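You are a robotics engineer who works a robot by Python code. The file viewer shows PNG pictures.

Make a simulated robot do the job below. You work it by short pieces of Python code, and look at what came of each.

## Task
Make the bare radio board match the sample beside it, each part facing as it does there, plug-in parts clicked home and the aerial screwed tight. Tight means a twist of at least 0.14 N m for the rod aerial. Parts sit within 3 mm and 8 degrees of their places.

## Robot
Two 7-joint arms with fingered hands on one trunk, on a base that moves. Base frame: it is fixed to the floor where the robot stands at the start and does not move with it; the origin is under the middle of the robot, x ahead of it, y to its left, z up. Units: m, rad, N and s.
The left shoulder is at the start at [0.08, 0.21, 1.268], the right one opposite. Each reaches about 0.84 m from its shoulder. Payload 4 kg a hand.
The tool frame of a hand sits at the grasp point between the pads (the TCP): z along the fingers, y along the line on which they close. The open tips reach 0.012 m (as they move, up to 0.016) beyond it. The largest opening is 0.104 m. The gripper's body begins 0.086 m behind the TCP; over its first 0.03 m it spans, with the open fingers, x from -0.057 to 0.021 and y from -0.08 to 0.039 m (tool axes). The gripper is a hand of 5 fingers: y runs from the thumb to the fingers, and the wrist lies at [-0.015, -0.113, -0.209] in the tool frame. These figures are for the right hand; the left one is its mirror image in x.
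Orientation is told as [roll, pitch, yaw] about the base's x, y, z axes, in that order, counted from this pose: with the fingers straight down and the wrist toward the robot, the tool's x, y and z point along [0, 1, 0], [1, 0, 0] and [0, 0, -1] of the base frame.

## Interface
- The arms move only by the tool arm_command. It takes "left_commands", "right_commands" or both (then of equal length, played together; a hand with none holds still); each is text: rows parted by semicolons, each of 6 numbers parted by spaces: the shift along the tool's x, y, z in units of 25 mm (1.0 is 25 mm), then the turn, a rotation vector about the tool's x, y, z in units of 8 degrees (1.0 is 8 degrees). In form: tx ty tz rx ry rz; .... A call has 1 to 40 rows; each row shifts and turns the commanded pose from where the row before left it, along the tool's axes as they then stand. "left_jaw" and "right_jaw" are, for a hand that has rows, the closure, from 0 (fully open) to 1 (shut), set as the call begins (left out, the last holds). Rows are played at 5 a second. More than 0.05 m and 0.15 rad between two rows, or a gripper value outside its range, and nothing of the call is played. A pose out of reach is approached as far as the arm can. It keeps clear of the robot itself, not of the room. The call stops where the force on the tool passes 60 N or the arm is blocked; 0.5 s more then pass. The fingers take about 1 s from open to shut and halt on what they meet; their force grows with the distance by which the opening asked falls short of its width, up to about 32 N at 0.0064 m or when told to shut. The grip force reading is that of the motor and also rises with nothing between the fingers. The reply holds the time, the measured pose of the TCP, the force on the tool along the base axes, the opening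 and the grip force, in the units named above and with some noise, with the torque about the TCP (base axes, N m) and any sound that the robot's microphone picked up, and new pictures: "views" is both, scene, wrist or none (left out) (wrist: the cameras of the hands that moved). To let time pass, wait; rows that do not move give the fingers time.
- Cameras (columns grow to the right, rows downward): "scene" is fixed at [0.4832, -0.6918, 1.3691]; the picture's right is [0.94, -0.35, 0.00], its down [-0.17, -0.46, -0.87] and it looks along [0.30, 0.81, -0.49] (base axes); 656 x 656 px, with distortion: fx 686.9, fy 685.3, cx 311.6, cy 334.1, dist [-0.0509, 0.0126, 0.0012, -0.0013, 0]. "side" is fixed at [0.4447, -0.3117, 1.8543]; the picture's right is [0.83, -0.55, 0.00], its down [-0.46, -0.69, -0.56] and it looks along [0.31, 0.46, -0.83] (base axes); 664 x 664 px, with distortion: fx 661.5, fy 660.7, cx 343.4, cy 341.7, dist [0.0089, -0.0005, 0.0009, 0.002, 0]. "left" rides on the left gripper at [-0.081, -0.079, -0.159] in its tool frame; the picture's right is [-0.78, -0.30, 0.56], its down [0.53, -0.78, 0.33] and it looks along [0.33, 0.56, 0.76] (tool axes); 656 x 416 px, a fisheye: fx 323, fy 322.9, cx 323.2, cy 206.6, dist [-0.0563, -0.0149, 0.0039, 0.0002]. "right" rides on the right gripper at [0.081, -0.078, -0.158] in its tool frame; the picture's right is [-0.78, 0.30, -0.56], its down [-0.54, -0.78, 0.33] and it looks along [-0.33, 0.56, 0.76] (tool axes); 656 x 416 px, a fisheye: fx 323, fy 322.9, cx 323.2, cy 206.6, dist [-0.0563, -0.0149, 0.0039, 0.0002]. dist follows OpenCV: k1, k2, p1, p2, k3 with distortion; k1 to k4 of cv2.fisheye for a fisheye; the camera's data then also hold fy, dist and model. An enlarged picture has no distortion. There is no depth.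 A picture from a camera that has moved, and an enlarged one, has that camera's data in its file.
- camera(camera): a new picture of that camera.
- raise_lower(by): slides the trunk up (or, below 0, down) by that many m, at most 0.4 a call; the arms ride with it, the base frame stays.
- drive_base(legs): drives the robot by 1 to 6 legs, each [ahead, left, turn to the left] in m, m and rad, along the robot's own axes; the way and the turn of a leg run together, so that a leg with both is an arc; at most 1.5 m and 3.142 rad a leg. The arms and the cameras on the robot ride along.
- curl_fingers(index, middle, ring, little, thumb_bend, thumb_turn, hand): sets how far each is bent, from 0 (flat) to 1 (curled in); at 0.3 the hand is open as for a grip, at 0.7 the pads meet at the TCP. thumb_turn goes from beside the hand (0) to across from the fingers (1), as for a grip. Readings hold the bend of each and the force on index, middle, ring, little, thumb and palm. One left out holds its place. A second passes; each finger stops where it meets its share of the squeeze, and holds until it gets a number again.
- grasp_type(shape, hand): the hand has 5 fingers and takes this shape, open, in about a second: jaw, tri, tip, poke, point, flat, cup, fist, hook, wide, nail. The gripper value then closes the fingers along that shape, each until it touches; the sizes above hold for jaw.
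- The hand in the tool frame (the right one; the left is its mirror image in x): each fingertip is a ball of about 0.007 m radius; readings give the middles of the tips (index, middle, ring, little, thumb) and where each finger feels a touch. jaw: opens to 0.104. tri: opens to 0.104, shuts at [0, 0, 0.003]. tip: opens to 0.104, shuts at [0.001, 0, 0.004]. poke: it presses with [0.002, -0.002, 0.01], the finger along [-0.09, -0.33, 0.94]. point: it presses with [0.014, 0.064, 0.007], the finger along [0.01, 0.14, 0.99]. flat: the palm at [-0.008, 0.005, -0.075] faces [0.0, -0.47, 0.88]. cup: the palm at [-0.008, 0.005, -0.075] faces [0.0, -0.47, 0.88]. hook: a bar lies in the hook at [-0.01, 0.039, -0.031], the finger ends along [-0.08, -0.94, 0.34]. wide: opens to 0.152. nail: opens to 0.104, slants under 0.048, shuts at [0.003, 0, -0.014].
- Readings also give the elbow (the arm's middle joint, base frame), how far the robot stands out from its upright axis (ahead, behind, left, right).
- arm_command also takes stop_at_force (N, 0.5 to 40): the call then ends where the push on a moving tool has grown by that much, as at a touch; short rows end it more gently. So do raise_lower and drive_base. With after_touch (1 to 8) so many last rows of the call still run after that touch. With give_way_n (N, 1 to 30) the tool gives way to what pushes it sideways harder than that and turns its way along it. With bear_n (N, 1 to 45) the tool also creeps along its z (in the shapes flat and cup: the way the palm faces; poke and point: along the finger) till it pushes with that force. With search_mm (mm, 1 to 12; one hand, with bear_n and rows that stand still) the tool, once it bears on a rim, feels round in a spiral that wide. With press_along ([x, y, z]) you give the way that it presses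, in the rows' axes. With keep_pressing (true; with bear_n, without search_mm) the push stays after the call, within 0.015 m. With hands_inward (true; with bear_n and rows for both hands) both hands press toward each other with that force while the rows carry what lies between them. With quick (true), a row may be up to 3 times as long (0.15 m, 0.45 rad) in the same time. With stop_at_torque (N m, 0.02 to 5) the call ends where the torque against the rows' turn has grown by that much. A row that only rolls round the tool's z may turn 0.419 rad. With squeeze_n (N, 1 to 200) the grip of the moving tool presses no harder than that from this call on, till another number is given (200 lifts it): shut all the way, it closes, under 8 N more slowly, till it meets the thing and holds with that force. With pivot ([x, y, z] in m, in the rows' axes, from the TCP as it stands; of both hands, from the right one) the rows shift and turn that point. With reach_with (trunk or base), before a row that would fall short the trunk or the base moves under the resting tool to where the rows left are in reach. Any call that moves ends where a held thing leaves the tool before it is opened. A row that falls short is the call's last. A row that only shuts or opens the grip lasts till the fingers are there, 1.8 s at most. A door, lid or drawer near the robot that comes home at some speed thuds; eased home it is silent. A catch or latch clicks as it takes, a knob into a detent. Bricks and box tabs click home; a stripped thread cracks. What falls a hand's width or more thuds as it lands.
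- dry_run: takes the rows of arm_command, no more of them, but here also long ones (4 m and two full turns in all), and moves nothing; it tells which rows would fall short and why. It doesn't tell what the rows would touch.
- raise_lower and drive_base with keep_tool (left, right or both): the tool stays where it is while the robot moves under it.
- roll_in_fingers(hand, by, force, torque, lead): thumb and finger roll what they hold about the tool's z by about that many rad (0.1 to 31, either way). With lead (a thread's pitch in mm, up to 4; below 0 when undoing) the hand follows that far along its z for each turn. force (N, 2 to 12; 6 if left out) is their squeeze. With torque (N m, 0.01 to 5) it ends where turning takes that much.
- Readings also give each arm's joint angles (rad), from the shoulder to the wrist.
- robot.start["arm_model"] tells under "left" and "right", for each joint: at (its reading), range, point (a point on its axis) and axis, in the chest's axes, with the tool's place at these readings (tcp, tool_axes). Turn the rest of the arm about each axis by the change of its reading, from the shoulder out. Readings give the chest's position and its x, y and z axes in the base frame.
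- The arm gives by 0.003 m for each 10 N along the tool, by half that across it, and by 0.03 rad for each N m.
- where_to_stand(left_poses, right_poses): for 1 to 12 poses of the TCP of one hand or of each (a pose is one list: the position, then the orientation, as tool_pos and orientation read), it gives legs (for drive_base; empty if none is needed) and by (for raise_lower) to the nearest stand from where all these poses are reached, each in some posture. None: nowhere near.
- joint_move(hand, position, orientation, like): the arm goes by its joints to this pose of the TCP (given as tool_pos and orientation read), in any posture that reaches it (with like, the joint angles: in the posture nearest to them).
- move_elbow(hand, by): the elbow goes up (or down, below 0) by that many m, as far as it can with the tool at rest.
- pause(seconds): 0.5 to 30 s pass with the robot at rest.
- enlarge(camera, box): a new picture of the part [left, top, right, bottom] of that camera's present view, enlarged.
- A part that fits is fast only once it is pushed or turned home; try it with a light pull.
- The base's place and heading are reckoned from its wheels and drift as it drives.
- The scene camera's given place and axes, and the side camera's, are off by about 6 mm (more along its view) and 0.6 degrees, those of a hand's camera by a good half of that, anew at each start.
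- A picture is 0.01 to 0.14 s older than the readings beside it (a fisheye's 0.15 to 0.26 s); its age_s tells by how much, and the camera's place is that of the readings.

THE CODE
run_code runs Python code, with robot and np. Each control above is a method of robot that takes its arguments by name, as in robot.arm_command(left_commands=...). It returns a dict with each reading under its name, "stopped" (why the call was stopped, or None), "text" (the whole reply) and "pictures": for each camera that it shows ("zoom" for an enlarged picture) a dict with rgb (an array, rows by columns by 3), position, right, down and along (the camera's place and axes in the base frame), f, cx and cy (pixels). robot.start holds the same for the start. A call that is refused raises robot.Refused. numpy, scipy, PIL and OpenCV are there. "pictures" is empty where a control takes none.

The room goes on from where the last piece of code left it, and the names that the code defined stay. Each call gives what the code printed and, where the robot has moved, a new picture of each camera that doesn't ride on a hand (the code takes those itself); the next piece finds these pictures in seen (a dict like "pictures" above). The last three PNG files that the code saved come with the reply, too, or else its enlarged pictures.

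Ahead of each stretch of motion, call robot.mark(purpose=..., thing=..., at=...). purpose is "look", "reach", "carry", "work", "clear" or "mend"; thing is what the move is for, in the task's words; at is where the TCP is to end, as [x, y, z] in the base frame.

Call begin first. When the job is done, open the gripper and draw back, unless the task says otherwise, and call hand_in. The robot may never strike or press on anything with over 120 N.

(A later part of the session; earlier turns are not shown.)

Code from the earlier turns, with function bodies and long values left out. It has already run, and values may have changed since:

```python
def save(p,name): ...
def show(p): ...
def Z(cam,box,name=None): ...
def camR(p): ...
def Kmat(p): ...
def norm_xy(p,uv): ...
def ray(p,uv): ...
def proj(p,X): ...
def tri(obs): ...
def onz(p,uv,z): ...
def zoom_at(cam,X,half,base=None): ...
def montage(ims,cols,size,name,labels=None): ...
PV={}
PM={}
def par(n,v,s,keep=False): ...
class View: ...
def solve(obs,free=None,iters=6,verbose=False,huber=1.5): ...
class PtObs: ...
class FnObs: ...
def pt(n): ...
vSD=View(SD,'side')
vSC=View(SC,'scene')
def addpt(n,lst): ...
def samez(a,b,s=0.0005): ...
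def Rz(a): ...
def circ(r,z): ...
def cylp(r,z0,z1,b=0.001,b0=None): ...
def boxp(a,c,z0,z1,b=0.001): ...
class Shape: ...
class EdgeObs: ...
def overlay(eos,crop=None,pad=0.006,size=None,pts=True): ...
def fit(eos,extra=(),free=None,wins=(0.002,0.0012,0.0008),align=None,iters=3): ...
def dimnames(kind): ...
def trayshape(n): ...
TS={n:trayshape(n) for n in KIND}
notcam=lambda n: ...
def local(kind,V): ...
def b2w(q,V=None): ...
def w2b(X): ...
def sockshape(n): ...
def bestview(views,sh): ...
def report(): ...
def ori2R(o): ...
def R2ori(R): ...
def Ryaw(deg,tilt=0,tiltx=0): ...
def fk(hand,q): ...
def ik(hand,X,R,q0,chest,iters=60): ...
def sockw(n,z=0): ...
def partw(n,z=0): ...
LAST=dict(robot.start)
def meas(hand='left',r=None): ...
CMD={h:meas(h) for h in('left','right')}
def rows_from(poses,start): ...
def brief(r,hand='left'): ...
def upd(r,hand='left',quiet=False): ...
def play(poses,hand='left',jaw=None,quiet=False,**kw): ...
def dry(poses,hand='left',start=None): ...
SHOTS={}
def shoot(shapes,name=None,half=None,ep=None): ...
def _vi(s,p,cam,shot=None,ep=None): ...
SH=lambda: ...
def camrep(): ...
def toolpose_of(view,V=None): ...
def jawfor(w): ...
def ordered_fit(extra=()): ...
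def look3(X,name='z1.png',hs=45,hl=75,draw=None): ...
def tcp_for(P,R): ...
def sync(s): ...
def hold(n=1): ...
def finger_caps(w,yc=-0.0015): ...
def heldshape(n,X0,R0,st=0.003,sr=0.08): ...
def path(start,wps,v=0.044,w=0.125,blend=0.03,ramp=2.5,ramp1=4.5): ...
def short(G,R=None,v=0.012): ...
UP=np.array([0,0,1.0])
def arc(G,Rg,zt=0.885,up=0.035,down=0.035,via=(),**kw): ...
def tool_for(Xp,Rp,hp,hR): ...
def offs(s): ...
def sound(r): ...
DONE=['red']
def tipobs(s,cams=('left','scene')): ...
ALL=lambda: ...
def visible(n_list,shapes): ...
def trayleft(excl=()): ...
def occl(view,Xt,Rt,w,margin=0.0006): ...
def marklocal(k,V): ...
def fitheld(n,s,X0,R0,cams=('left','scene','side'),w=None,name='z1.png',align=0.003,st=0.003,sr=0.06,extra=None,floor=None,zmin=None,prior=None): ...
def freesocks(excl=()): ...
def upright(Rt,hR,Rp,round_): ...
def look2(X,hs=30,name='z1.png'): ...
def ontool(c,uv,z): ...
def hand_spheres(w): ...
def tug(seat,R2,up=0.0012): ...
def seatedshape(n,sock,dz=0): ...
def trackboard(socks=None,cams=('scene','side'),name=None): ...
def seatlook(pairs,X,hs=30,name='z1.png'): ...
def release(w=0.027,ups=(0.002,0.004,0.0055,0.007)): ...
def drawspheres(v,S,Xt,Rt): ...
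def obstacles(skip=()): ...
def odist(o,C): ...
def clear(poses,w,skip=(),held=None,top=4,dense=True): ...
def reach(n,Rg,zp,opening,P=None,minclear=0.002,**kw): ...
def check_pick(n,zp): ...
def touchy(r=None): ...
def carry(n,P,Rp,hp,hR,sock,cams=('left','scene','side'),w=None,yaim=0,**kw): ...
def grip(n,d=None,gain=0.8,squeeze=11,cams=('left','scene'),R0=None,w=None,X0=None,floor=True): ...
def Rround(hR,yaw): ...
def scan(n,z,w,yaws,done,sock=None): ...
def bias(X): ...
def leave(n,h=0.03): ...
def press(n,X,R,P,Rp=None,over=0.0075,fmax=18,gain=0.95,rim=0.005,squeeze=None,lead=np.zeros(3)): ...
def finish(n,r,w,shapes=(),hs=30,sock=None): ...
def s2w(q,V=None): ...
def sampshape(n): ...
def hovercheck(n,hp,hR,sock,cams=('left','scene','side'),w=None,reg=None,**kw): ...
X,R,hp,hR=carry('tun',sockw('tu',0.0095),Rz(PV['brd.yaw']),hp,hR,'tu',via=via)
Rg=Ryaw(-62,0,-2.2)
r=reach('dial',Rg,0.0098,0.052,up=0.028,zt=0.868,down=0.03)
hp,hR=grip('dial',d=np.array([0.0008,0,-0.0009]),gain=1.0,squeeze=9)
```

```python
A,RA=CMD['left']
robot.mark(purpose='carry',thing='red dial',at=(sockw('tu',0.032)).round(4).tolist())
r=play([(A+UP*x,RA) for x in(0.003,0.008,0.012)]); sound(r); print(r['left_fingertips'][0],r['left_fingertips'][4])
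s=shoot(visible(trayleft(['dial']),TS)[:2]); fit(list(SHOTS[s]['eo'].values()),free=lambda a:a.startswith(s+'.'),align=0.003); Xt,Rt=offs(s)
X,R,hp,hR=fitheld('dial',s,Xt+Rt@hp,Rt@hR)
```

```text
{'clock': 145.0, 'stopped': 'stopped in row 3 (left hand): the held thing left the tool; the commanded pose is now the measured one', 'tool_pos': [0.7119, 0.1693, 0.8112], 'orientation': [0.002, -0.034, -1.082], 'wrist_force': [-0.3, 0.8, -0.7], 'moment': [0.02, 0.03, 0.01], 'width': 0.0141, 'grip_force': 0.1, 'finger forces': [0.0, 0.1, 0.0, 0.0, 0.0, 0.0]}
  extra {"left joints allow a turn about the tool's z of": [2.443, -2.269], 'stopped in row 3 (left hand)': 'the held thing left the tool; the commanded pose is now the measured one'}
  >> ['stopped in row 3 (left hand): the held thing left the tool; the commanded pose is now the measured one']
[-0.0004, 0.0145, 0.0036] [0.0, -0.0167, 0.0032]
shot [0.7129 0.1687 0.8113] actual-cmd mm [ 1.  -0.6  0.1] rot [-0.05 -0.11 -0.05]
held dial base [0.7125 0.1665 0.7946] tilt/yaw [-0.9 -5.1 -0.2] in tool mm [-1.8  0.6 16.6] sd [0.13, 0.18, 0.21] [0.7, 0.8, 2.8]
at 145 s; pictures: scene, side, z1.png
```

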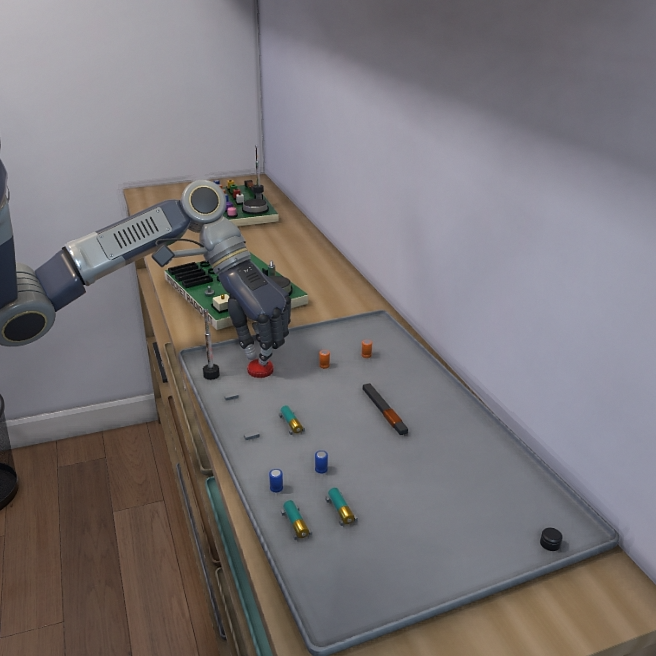

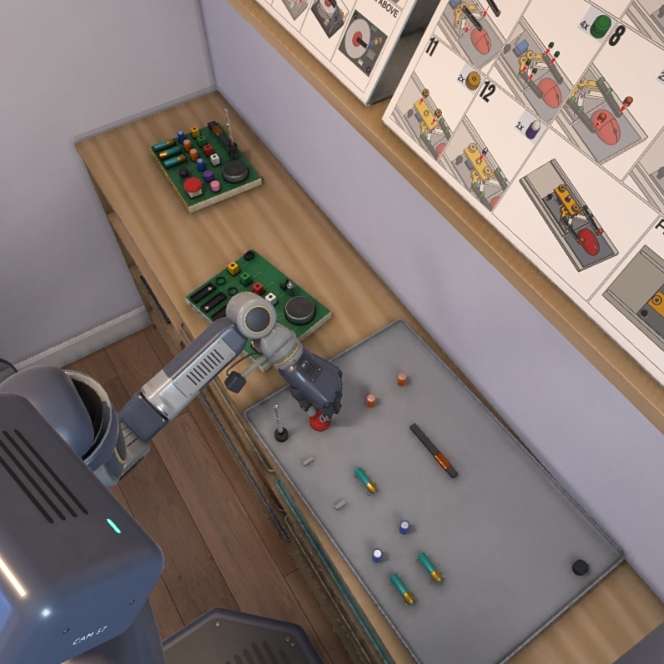

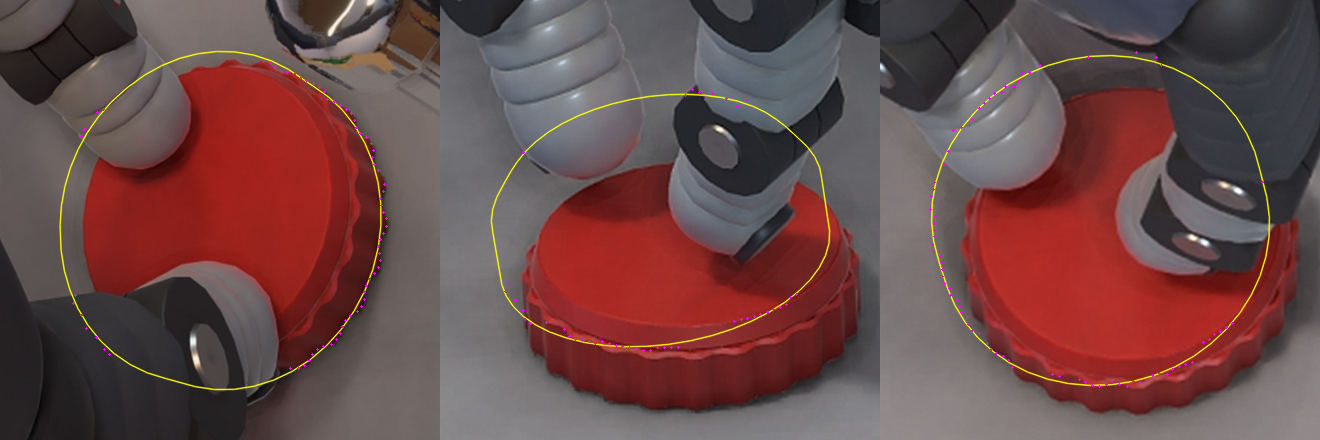

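```python
def relocate(n,cams=('scene','side'),win=0.008,yaw=False,name='z2.png',occ=True):
    for a in 'xy': PM[f'{n}.{a}']=PV[f'{n}.{a}']
    es=[]
    for cam in cams:
        base={'scene':vSC,'side':vSD}[cam]; uv=base.proj(TS[n].fn(PV)); h=max(30,(uv.max(0)-uv.min(0)).max()/2+16)
        es.append(EdgeObs(View(zoom_at(cam,TS[n].fn(PV).mean(0),h,base.cal()),cam),TS[n]))
    fr=[n+'.x',n+'.y']+([n+'.yaw'] if yaw else [])
    for e in es: e.align(win); e.find(0.0015); e.robust0=False
    solve(es,fr,3)
    for e in es: e.robust0=True
    fit(es,free=fr,wins=(0.0015,0.001,0.0007)); print(n,'now at',partw(n),round(np.degrees(PV[n+'.yaw']),1))
    montage([overlay([e],True,size=400) for e in es],len(es),400,name)
relocate('dial')
Xt,Rt=toolpose_of(SHOTS[list(SHOTS)[-1]]['view']); CMD['left']=((Xt+meas()[0])/2,Ryaw(-62,0,-2.1))
def bias(X): return np.zeros(3)
A,RA=CMD['left']; Rg=Ryaw(-62,0,0)
robot.mark(purpose='mend',thing='red dial',at=partw('dial',0.012).round(4).tolist())
r=play(short(np.r_[partw('dial')[:2],A[2]+0.008],Rg),quiet=True)
r=upd(robot.grasp_type(shape='nail',hand='left')); print(r['left_fingertips'],r['left_bend'])
r=play(hold(),jaw=jawfor(0.047)); print(r['left_fingertips'],r['left_bend'])
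s=shoot(visible(trayleft(['dial']),TS)[:2]); fit(list(SHOTS[s]['eo'].values()),free=lambda a:a.startswith(s+'.'),align=0.003); Xt,Rt=offs(s)
zs=look3(partw('dial',0.035),hs=45,hl=90)
```

```text
dial now at [0.7152 0.1655 0.7855] -0.0
{'clock': 147.3, 'stopped': None, 'tool_pos': [0.7152, 0.1661, 0.8192], 'orientation': [0.003, -0.001, -1.083], 'wrist_force': [-0.5, 0.4, 0.7], 'moment': [0.01, -0.04, 0.01], 'width': 0.0964, 'grip_force': 0.1, 'finger forces': [0.0, 0.1, 0.1, 0.0, 0.0, 0.1]}
[[-0.0006, 0.0541, 0.0037], [0.0092, -0.0034, -0.0491], [0.025, -0.0071, -0.0595], [0.0369, -0.0078, -0.0651], [0.0004, -0.0551, 0.0025]] [0.32, 0.94, 0.97, 0.98, 0.32, 0.97]
{'clock': 149.2, 'stopped': None, 'tool_pos': [0.7152, 0.1661, 0.8192], 'orientation': [0.003, -0.001, -1.083], 'wrist_force': [0.0, -0.6, -0.5], 'moment': [0.02, -0.01, -0.04], 'width': 0.0472, 'grip_force': 0.0, 'finger forces': [0.0, 0.0, 0.1, 0.1, 0.0, 0.1]}
  extra {'left_mean force': [0.03, 0.01, 0.0], 'right_mean force': [0.08, -0.02, -0.15], "left joints allow a turn about the tool's z of": [2.618, -2.443]}
[[-0.0009, 0.031, -0.0131], [0.0095, -0.0021, -0.0474], [0.0244, -0.0068, -0.0567], [0.0357, -0.0086, -0.0626], [-0.0021, -0.0314, -0.0142]] [0.61, 0.93, 0.95, 0.97, 0.39, 1.0]
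shot [0.7146 0.1662 0.8202] actual-cmd mm [-0.6  0.7  1. ] rot [-0.06 -0.25  0.03]
at 149 s; pictures: scene, side, z2.png, z1.png
```

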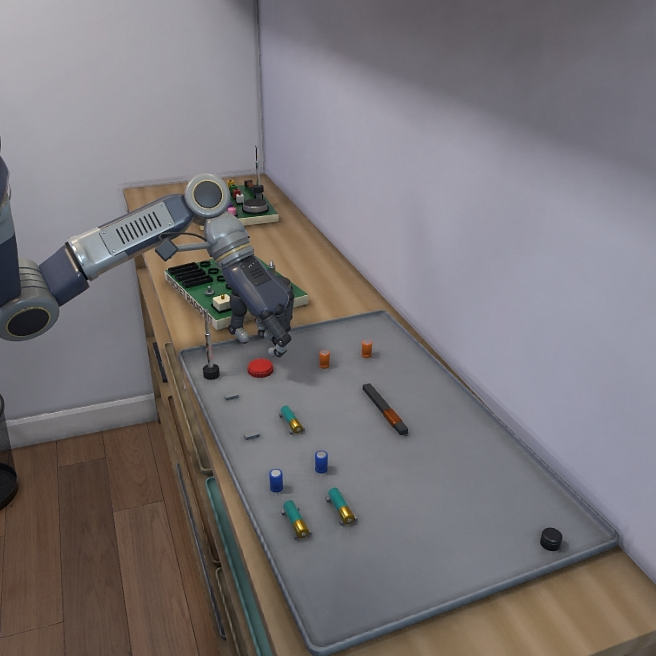

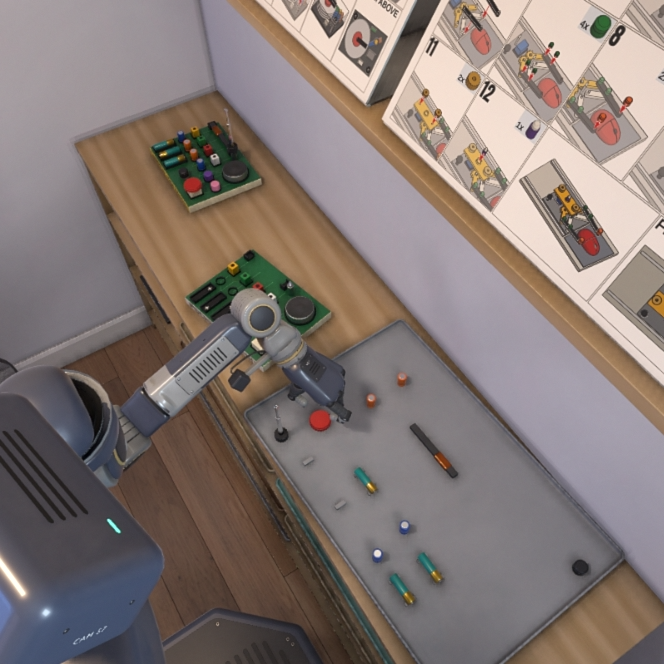

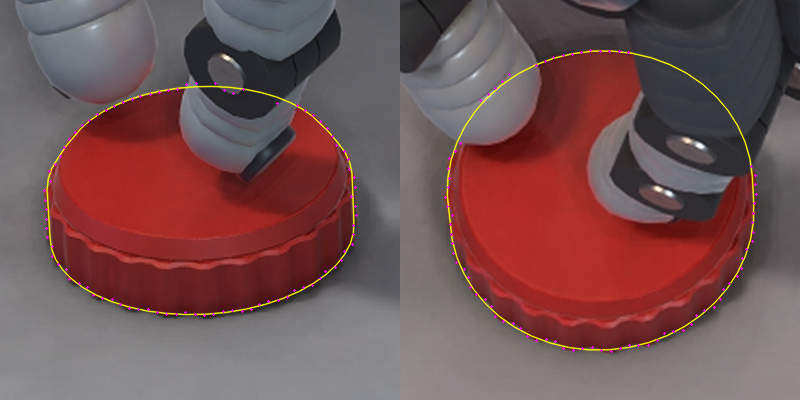

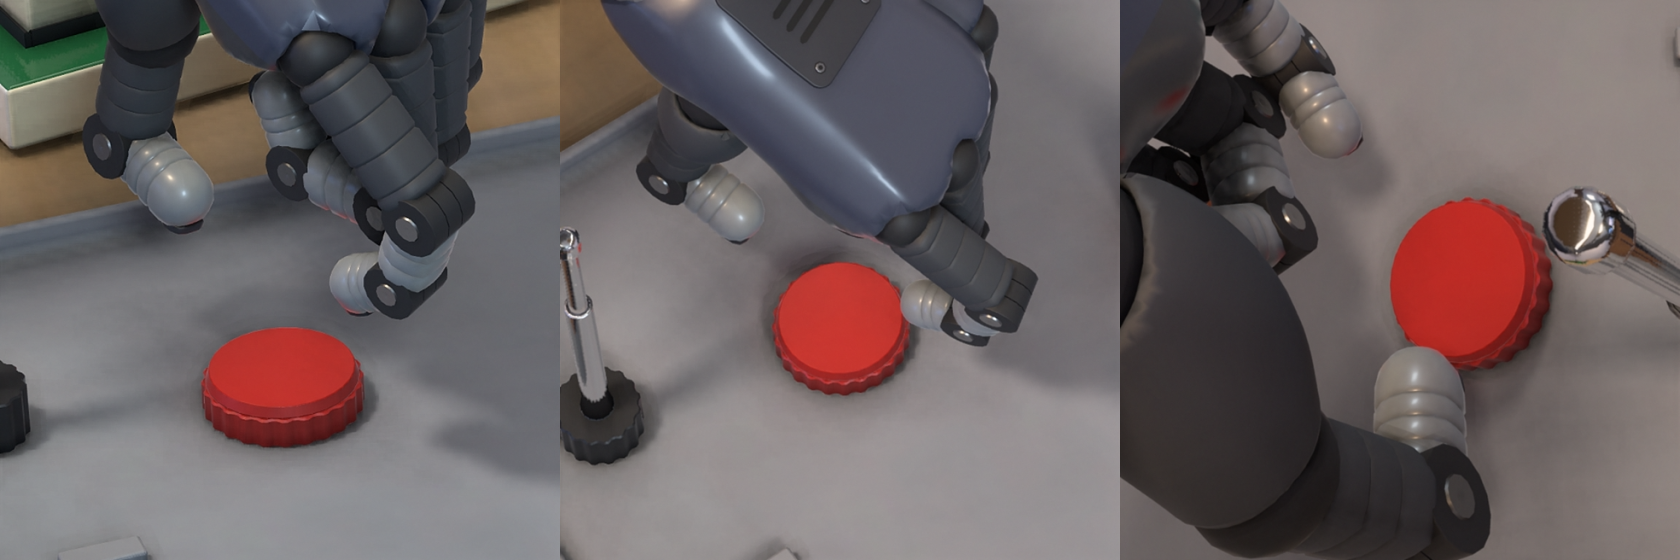

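```python
A,RA=CMD['left']; PINN=np.array([-0.0015,-0.0002,-0.0136])
d=Rt.T@(partw('dial')-Xt)-PINN; print(d*1e3)
G=A+RA@np.array([d[0],d[1],0])*0.8; G[2]=A[2]-(d[2]-0.0145)
pp=short(G,v=0.012); r=play(pp,quiet=True); print(r['left_tool_pos'],r['left_wrist_force'],r['left_finger forces'])
r=play([(G-UP*x,RA) for x in np.arange(0.0015,0.0106,0.0015)],stop_at_force=2.5); sound(r); print(r['left_fingertips'][0],r['left_fingertips'][4])
s=shoot(visible(trayleft(['dial']),TS)[:2]+[TS['dial']]); fit(list(SHOTS[s]['eo'].values()),free=lambda a:a.startswith(s+'.'),align=0.003); Xt,Rt=offs(s)
print('dial in tool',Rt.T@(partw('dial')-Xt)*1e3)
zs=look3(partw('dial',0.012),hs=36,hl=85)
```

```text
[ 1.559   1.0101 48.3244]
[0.7181, 0.1665, 0.7863] [-0.4, 0.7, 0.5] [0.0, 0.0, 0.0, 0.0, 0.0, 0.1]
{'clock': 152.6, 'stopped': "stopped in row 7 (left hand): the force on the tool changed by as much as was asked; the commanded pose now lies on the row's line, as far along as the tool got", 'tool_pos': [0.7166, 0.1657, 0.7786], 'orientation': [0.001, -0.001, -1.083], 'wrist_force': [0.2, -0.6, 1.8], 'moment': [-0.02, 0.0, -0.02], 'width': 0.0454, 'grip_force': 0.0, 'finger forces': [0.6, 0.1, 0.1, 0.0, 0.5, 0.0]}
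  extra {'left_touch': [[-0.005, 0.0275, -0.0069], None, None, None, [0.0026, -0.0262, -0.0059]], "left joints allow a turn about the tool's z of": [2.443, -2.269], 'stopped in row 7 (left hand)': "the force on the tool changed by as much as was asked; the commanded pose now lies on the row's line, as far along as the tool got"}
  >> ["stopped in row 7 (left hand): the force on the tool changed by as much as was asked; the commanded pose now lies on the row's line, as far along as the tool got"]
[-0.0007, 0.0311, -0.0146] [-0.0021, -0.0314, -0.0142]
shot [0.7158 0.1655 0.7798] actual-cmd mm [-0.8 -0.2  1.2] rot [-0.07  0.01  0.11]
dial in tool [-0.4884 -0.3279 -5.7089]
at 153 s; pictures: scene, side, z1.png
```

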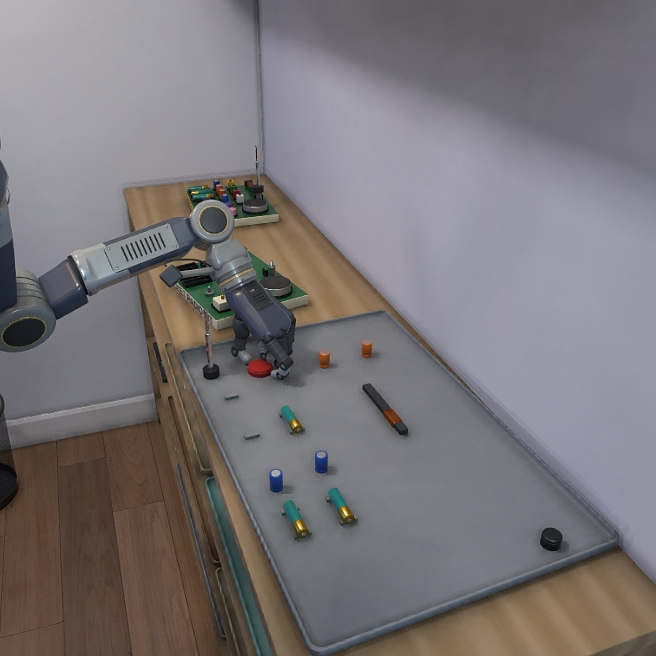

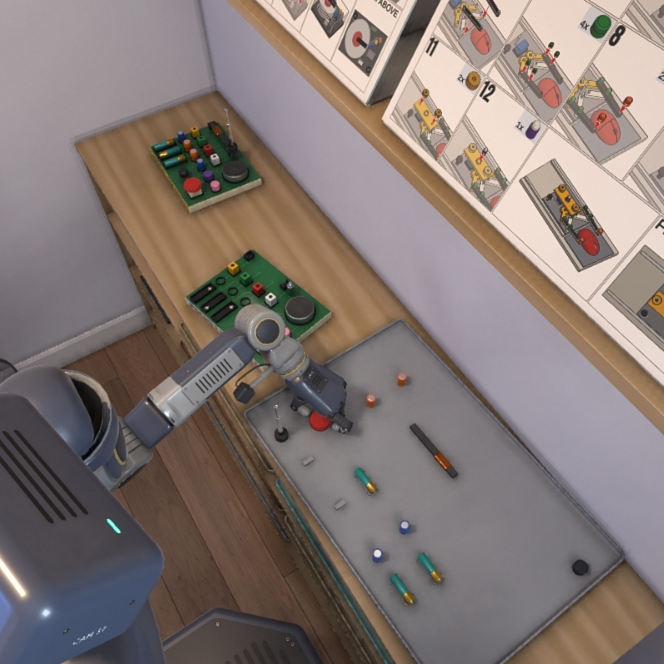

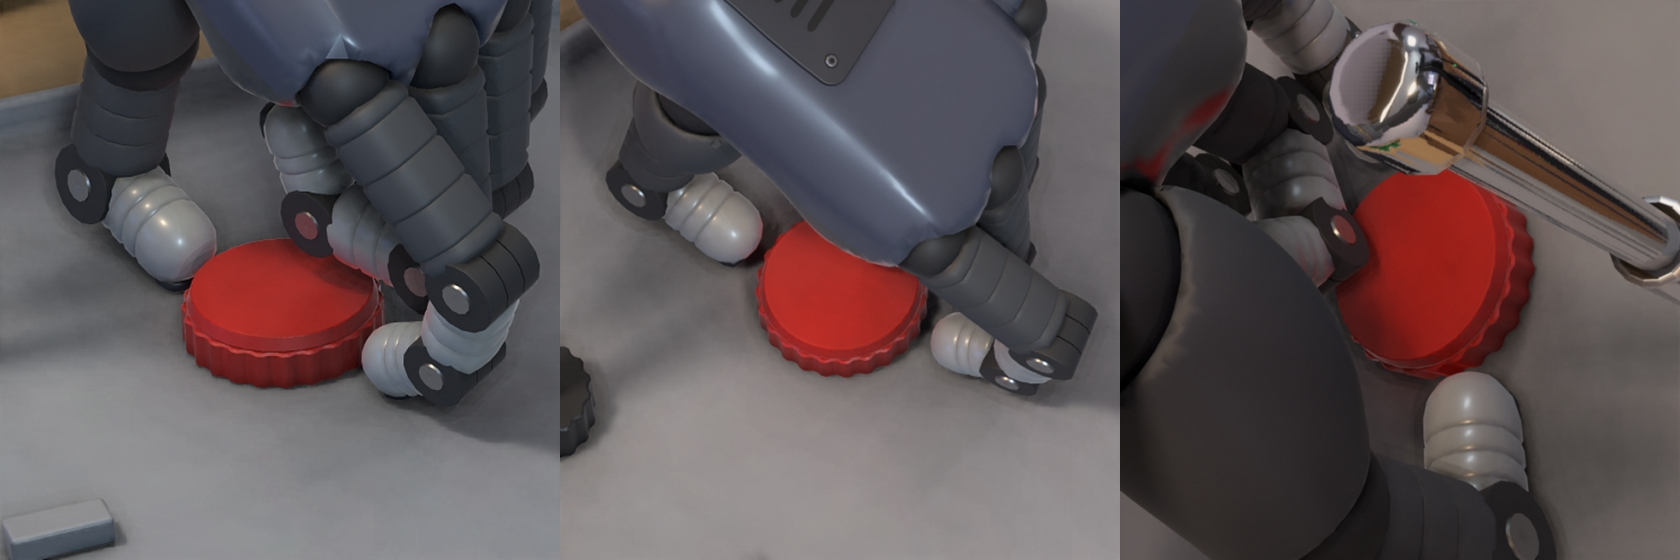

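```python
CMD['left']=(np.r_[G[:2],0.7790],RA)
r=play(hold(2),jaw=1.0,squeeze_n=7,bear_n=3); sound(r); print(r['left_fingertips'][0],r['left_fingertips'][4])
A,RA=CMD['left']
robot.mark(purpose='carry',thing='red dial',at=(sockw('tu',0.012)).round(4).tolist())
r=play([(A+UP*x,RA) for x in(0.004,0.010,0.016)]); sound(r); print(r['left_fingertips'][0],r['left_fingertips'][4])
def finger_caps(w,yc=-0.0015):
    a=yc-w/2; b=yc+w/2
    if LAST['left_shape']=='nail':
        th=[((-0.002,a-0.006,-0.014),0.0082),((-0.001,a-0.026,-0.022),0.0098),((0,min(a-0.03,-0.04),-0.05),0.012),((0,-0.03,-0.09),0.017)]
        ix=[((-0.001,b+0.0055,-0.014),0.0076),((-0.001,b+0.023,-0.017),0.0088),((-0.002,b+0.031,-0.036),0.0095),((-0.008,0.03,-0.075),0.011)]
    else:
        th=[((0,a-0.006,0.002),0.0080),((0,a-0.014,-0.015),0.0095),((0,min(a-0.026,-0.036),-0.042),0.012),((0,-0.03,-0.09),0.017)]
        ix=[((-0.001,b+0.0055,0.004),0.0074),((-0.001,b+0.016,-0.010),0.0085),((-0.002,max(b+0.025,0.032),-0.028),0.009),((-0.008,0.03,-0.075),0.011)]
    out=[]
    for ch in(th,ix):
        for (p,r_),(q,r2) in zip(ch,ch[1:]):
            for t in np.linspace(0,1,8): out.append(np.r_[np.array(p)*(1-t)+np.array(q)*t,r_*(1-t)+r2*t])
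    return np.array(out)
s=shoot(visible(trayleft(['dial']),TS)[:2]); fit(list(SHOTS[s]['eo'].values()),free=lambda a:a.startswith(s+'.'),align=0.003); Xt,Rt=offs(s)
X,R,hp,hR=fitheld('dial',s,Xt+Rt@np.array([-0.0008,-0.0005,-0.006]),np.eye(3))
```

```text
{'clock': 154.5, 'stopped': None, 'tool_pos': [0.7153, 0.1661, 0.7772], 'orientation': [0.002, -0.002, -1.081], 'wrist_force': [1.2, 0.6, 4.4], 'moment': [0.0, 0.04, -0.04], 'width': 0.0356, 'grip_force': 7.3, 'finger forces': [8.3, 0.1, 0.1, 0.0, 7.3, 0.0]}
  extra {'left_mean force': [0.54, 0.53, 3.73], 'left_touch': [[-0.0029, 0.0206, -0.0128], None, None, None, [-0.0009, -0.0209, -0.0129]], 'right_mean force': [0.09, -0.26, -0.2], "left joints allow a turn about the tool's z of": [2.443, -2.269]}
  >> []
[-0.0022, 0.0249, -0.0149] [-0.0019, -0.0261, -0.015]
{'clock': 155.4, 'stopped': None, 'tool_pos': [0.7154, 0.1667, 0.7924], 'orientation': [0.003, -0.003, -1.081], 'wrist_force': [0.2, -0.2, 0.7], 'moment': [0.01, 0.01, 0.0], 'width': 0.0356, 'grip_force': 7.0, 'finger forces': [5.6, 0.1, 0.0, 0.0, 5.4, 0.0]}
  extra {'left_touch': [[-0.0014, 0.0198, -0.0141], None, None, None, [-0.0013, -0.0203, -0.0154]], "left joints allow a turn about the tool's z of": [2.443, -2.269]}
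  >> []
[-0.0028, 0.0255, -0.0142] [-0.0014, -0.0263, -0.0152]
shot [0.715  0.1674 0.791 ] actual-cmd mm [-1.7  2.  -4. ] rot [ 0.23 -0.1   0.04]
held dial base [0.7143 0.1654 0.7979] tilt/yaw [-0.2 -0.4  1. ] in tool mm [-1.9  0.7 -6.8] sd [0.11, 0.16, 0.17] [0.5, 0.7, 2.8]
at 155 s; pictures: scene, side, z1.png
```

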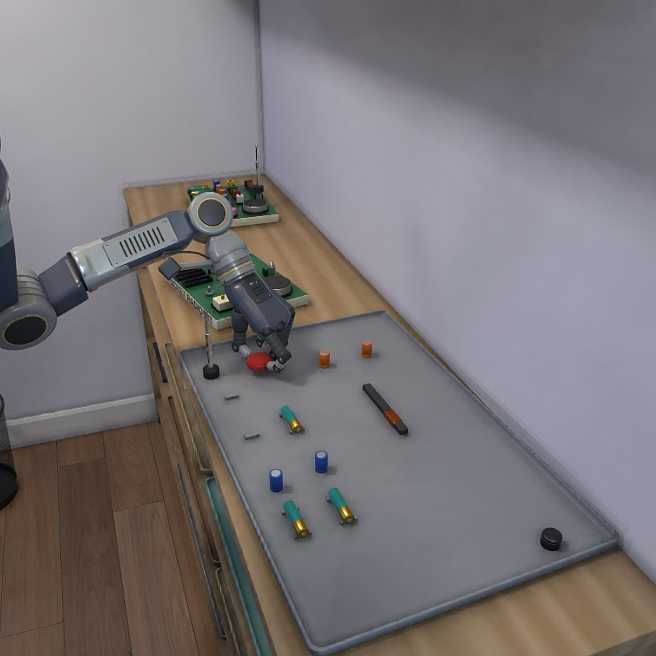

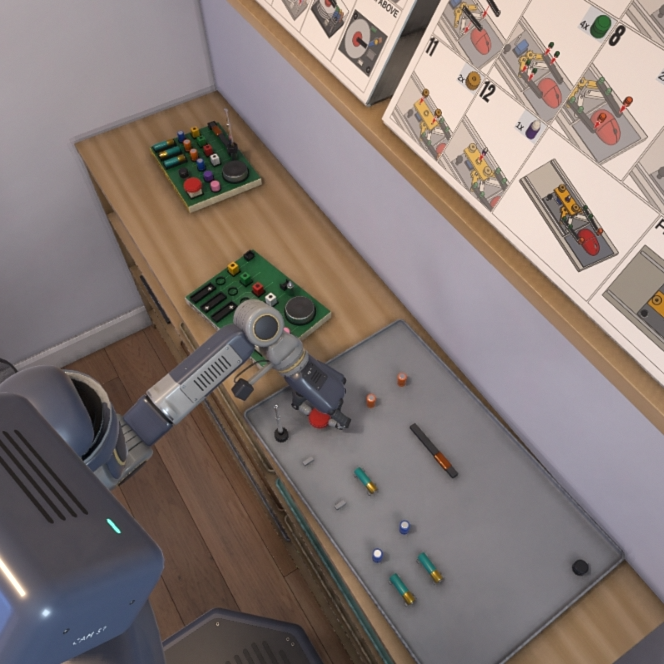

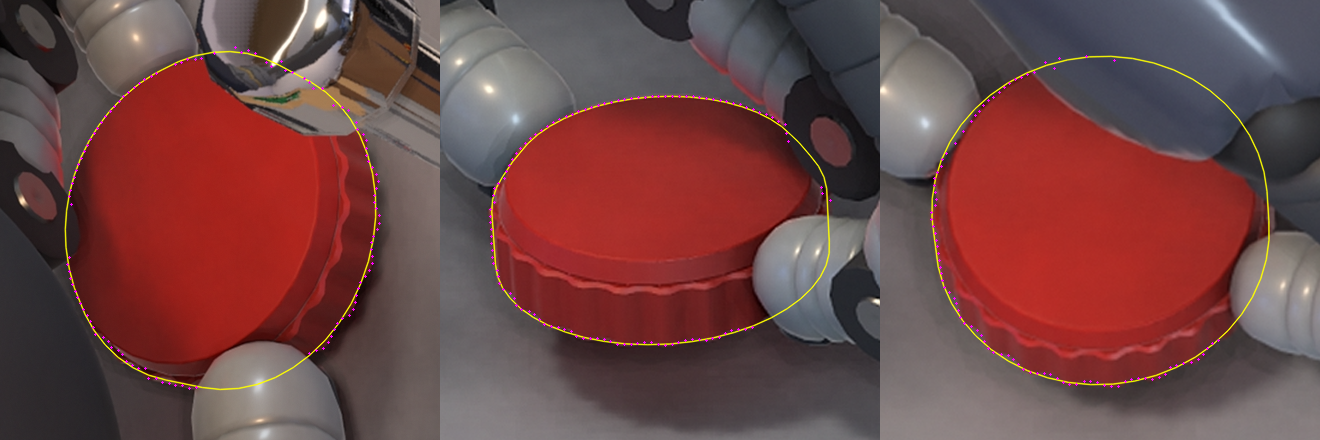

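```python
CMD['left']=((Xt+meas()[0])/2,CMD['left'][1])
def bias(X): return np.array([-0.003*(X[1]-0.17),0,-0.002*np.clip(X[1]-0.17,0,0.4)])
X,R,hp,hR=carry('dial',sockw('tu',0.0285),Rround(hR,-70),hp,hR,'tu',up=0.03,zt=0.85,down=0.018)
```

```text
rows 10 | clear: tun 12.5, tshaft 16.9, potshaft 21.3, pink 29.9
{'clock': 158.0, 'stopped': None, 'tool_pos': [0.7078, 0.3567, 0.8262], 'orientation': [0.003, 0.014, -1.218], 'wrist_force': [0.2, -0.6, -0.5], 'moment': [-0.02, 0.0, -0.02], 'width': 0.0355, 'grip_force': 7.3, 'finger forces': [5.3, 0.0, 0.0, 0.0, 5.4, 0.0]}
  extra {'left_touch': [[-0.0023, 0.0204, -0.0145], None, None, None, [-0.0021, -0.0202, -0.0147]], "left joints allow a turn about the tool's z of": [1.571, -3.316]}
  >> []
elbow [0.4178, 0.3275, 0.9911] [1.26, 0.887, -0.892, 1.037, 1.285, -1.745, -1.651]
shot [0.7084 0.3572 0.8261] actual-cmd mm [ 0.9 -0.1  1.9] rot [ 0.25 -0.22  0.22]
held dial base [0.7064 0.3561 0.8326] tilt/yaw [ 0.7 -0.3 -6.5] in tool mm [-2.3  0.3 -6.9] sd [0.11, 0.15, 0.14] [0.4, 0.7, 2.8]
from socket (board axes, mm) [ 0.96 -0.02 30.49] board yaw 11.6
at 158 s; pictures: scene, side, z2.png, z1.png
```

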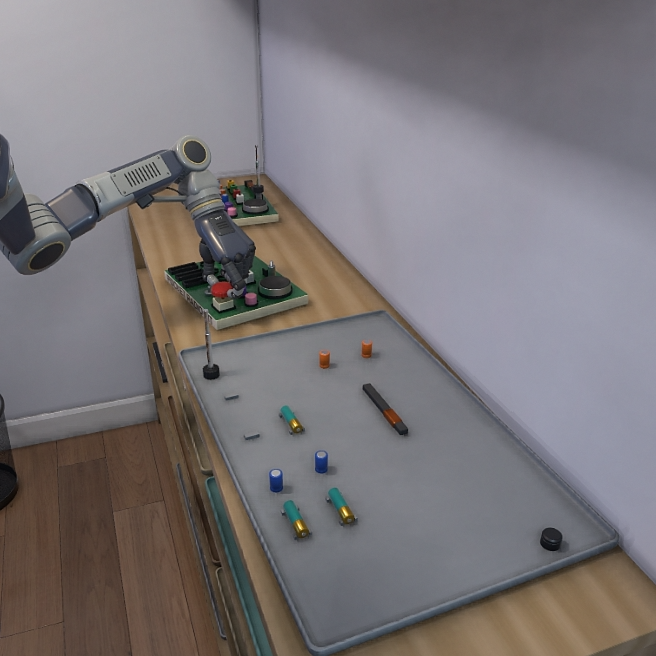

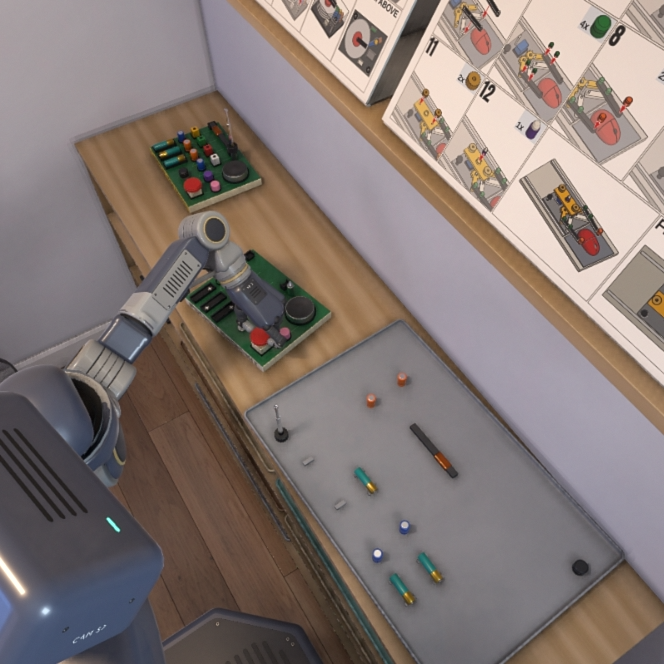

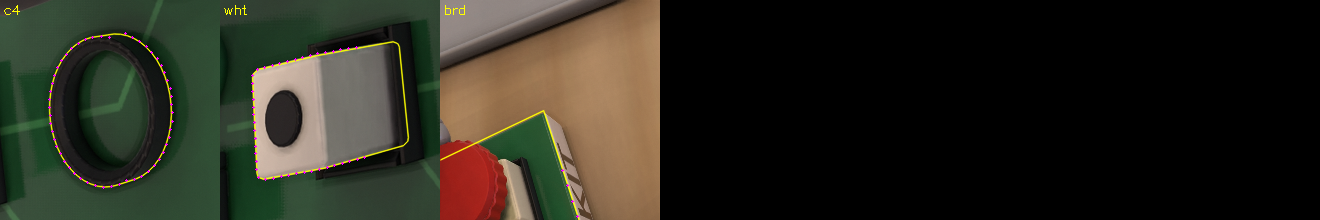

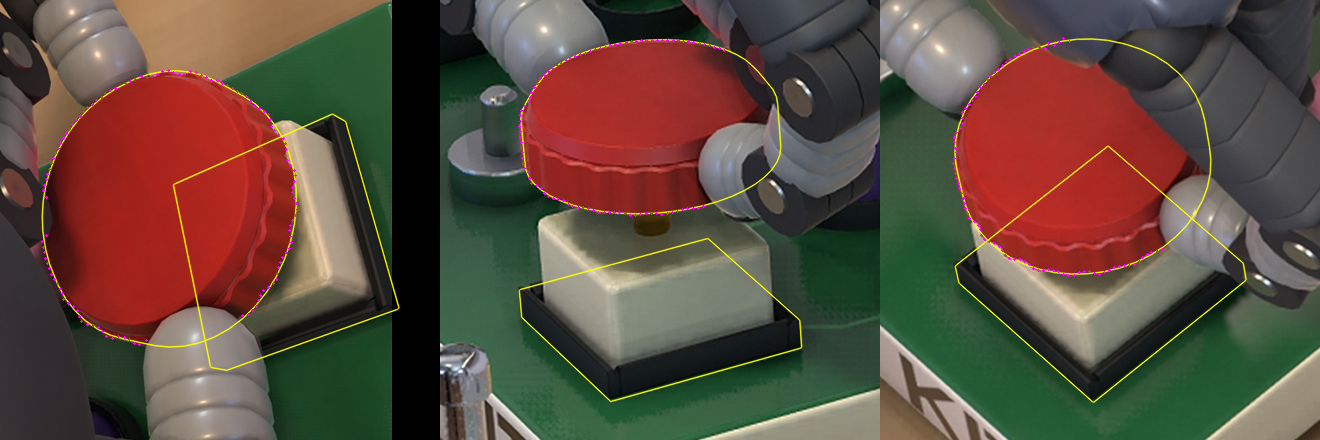

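```python
def play(poses,hand='left',jaw=None,quiet=False,**kw):
    assert len(poses)<=40,len(poses)
    a={hand+'_commands':rows_from(poses,CMD[hand])}; start=CMD[hand]
    if jaw is not None: a[hand+'_jaw']=float(jaw)
    r=robot.arm_command(**a,**kw); upd(r,hand,quiet)
    if not r['stopped']: CMD[hand]=(poses[-1][0].copy(),poses[-1][1].copy())
    elif "row's line" in r['stopped']:
        k=int(r['stopped'].split('row ')[1].split()[0])-1; p0=(poses[k-1] if k else start)[0]; p1=poses[k][0]; e=p1-p0; X=meas(hand)[0]
        CMD[hand]=(p0+e*((X-p0)@e)/max(e@e,1e-12),poses[k][1].copy())
    else: CMD[hand]=meas(hand)
    return r
A,RA=CMD['left']; d=sockw('tu',0.018)-X; A2=A+np.r_[0.7*d[:2],0]
robot.mark(purpose='work',thing='red dial',at=(A2+UP*d[2]).round(4).tolist())
r=play([(A2-UP*x,RA) for x in(0.0015,0.0035,0.005,0.0062,0.0074,0.0086,0.0098,0.011,0.0122)],stop_at_force=3); sound(r)
X,R,hp,hR=hovercheck('dial',hp,hR,'tu')
```

```text
{'clock': 160.1, 'stopped': "stopped in row 8 (left hand): the force on the tool changed by as much as was asked; the commanded pose now lies on the row's line, as far along as the tool got", 'tool_pos': [0.7089, 0.3572, 0.8178], 'orientation': [0.003, 0.014, -1.218], 'wrist_force': [-1.5, 1.3, -0.4], 'moment': [-0.02, -0.02, -0.02], 'width': 0.0342, 'grip_force': 7.3, 'finger forces': [5.6, 0.0, 0.0, 0.1, 7.0, 0.0]}
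  extra {'left_touch': [[-0.0012, 0.02, -0.0131], None, None, None, [-0.0025, -0.0203, -0.0118]], "left joints allow a turn about the tool's z of": [1.571, -3.316], 'stopped in row 8 (left hand)': "the force on the tool changed by as much as was asked; the commanded pose now lies on the row's line, as far along as the tool got"}
  >> ["stopped in row 8 (left hand): the force on the tool changed by as much as was asked; the commanded pose now lies on the row's line, as far along as the tool got"]
shot [0.7082 0.3569 0.8176] actual-cmd mm [ 1.3 -0.3 -0.2] rot [ 0.17 -0.13  0.19]
held dial base [0.7057 0.3558 0.8242] tilt/yaw [ 2.3  1.9 -6.9] in tool mm [-2.8  0.2 -6.8] sd [0.11, 0.15, 0.14] [0.4, 0.6, 2.7]
from socket (board axes, mm) [ 0.2  -0.23 22.04] board yaw 11.6
at 160 s; pictures: scene, side, z2.png, z1.png
```

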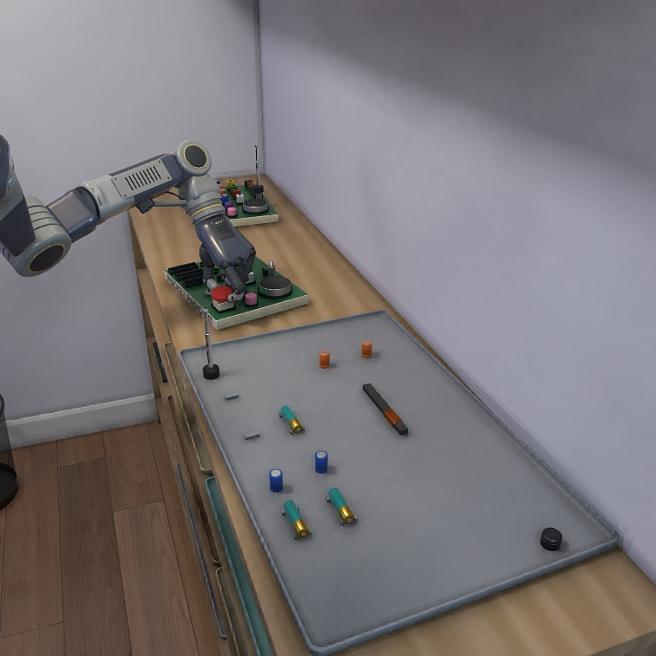

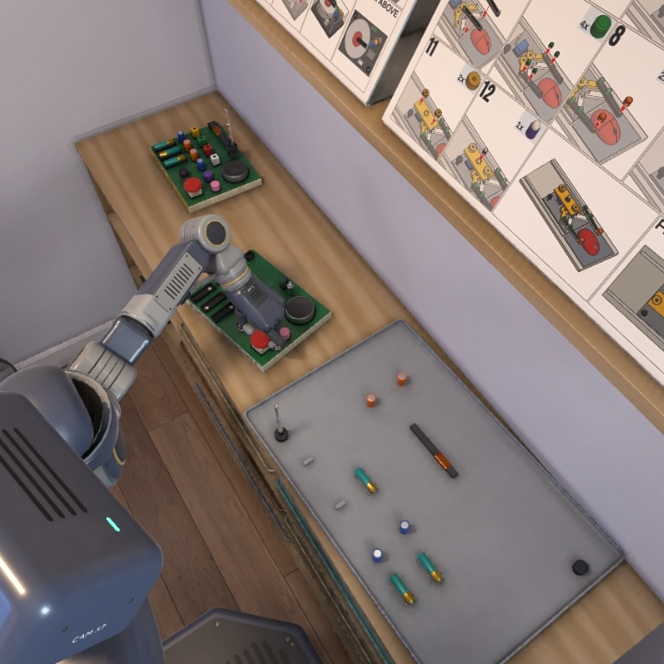

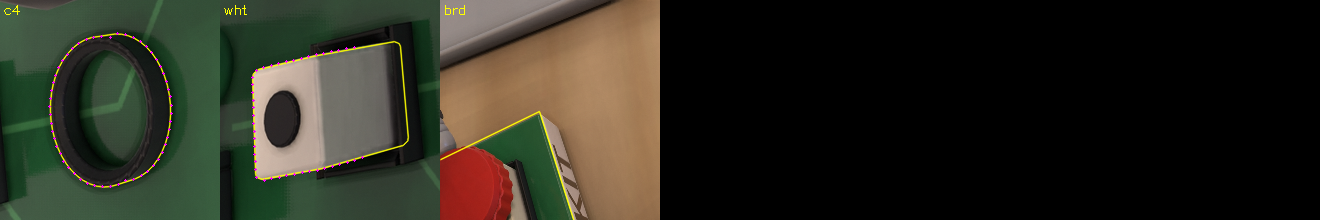

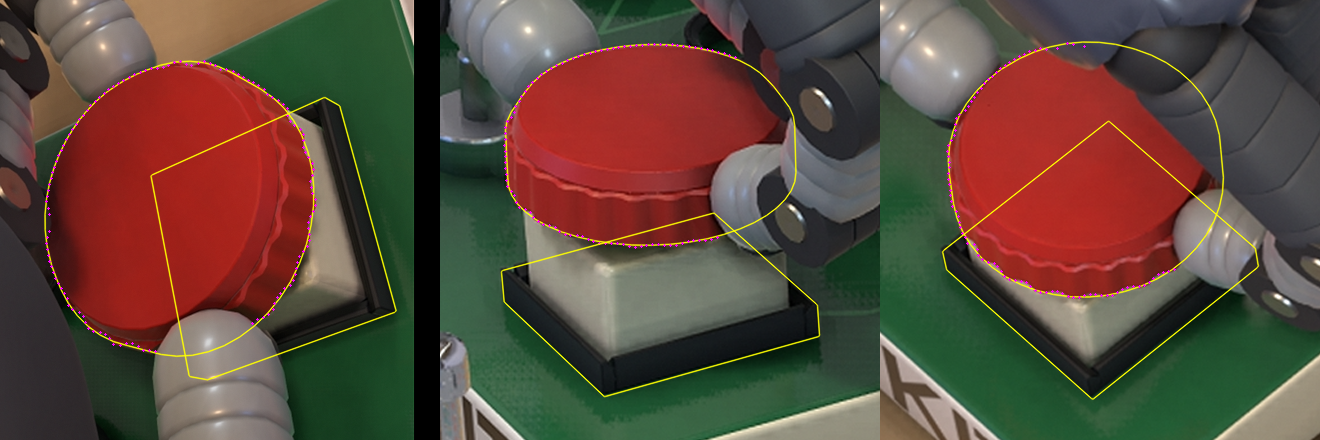

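```python
A,RA=CMD['left']; A2=A+[-0.0005,0.0004,0]
r=play([(A2-UP*x,RA) for x in(0.001,0.0025,0.004,0.0055,0.007,0.0085,0.010,0.011)],stop_at_force=16,squeeze_n=11); sound(r)
X,R,hp,hR=hovercheck('dial',hp,hR,'tu')
```

```text
{'clock': 162.0, 'stopped': None, 'tool_pos': [0.7073, 0.3575, 0.8131], 'orientation': [0.006, 0.015, -1.218], 'wrist_force': [0.3, 0.2, 11.2], 'moment': [-0.03, 0.04, 0.04], 'width': 0.0344, 'grip_force': 10.9, 'finger forces': [13.3, 0.1, 0.1, 0.0, 14.1, 0.1]}
  extra {'left_touch': [[-0.0021, 0.0205, -0.0141], None, None, None, [-0.0013, -0.0201, -0.0108]], "left joints allow a turn about the tool's z of": [1.571, -3.316], 'heard': 'snap'}
  >> ['heard: snap']
shot [0.7082 0.3573 0.8119] actual-cmd mm [ 1.8 -0.3  5.1] rot [ 0.19 -0.43  0.35]
held dial base [0.7053 0.3562 0.8207] tilt/yaw [-0.2  0.3 -6.5] in tool mm [-2.9 -0.  -9. ] sd [0.11, 0.15, 0.14] [0.4, 0.7, 2.8]
from socket (board axes, mm) [-0.07  0.3  18.59] board yaw 11.6
at 162 s; pictures: scene, side, z2.png, z1.png
```

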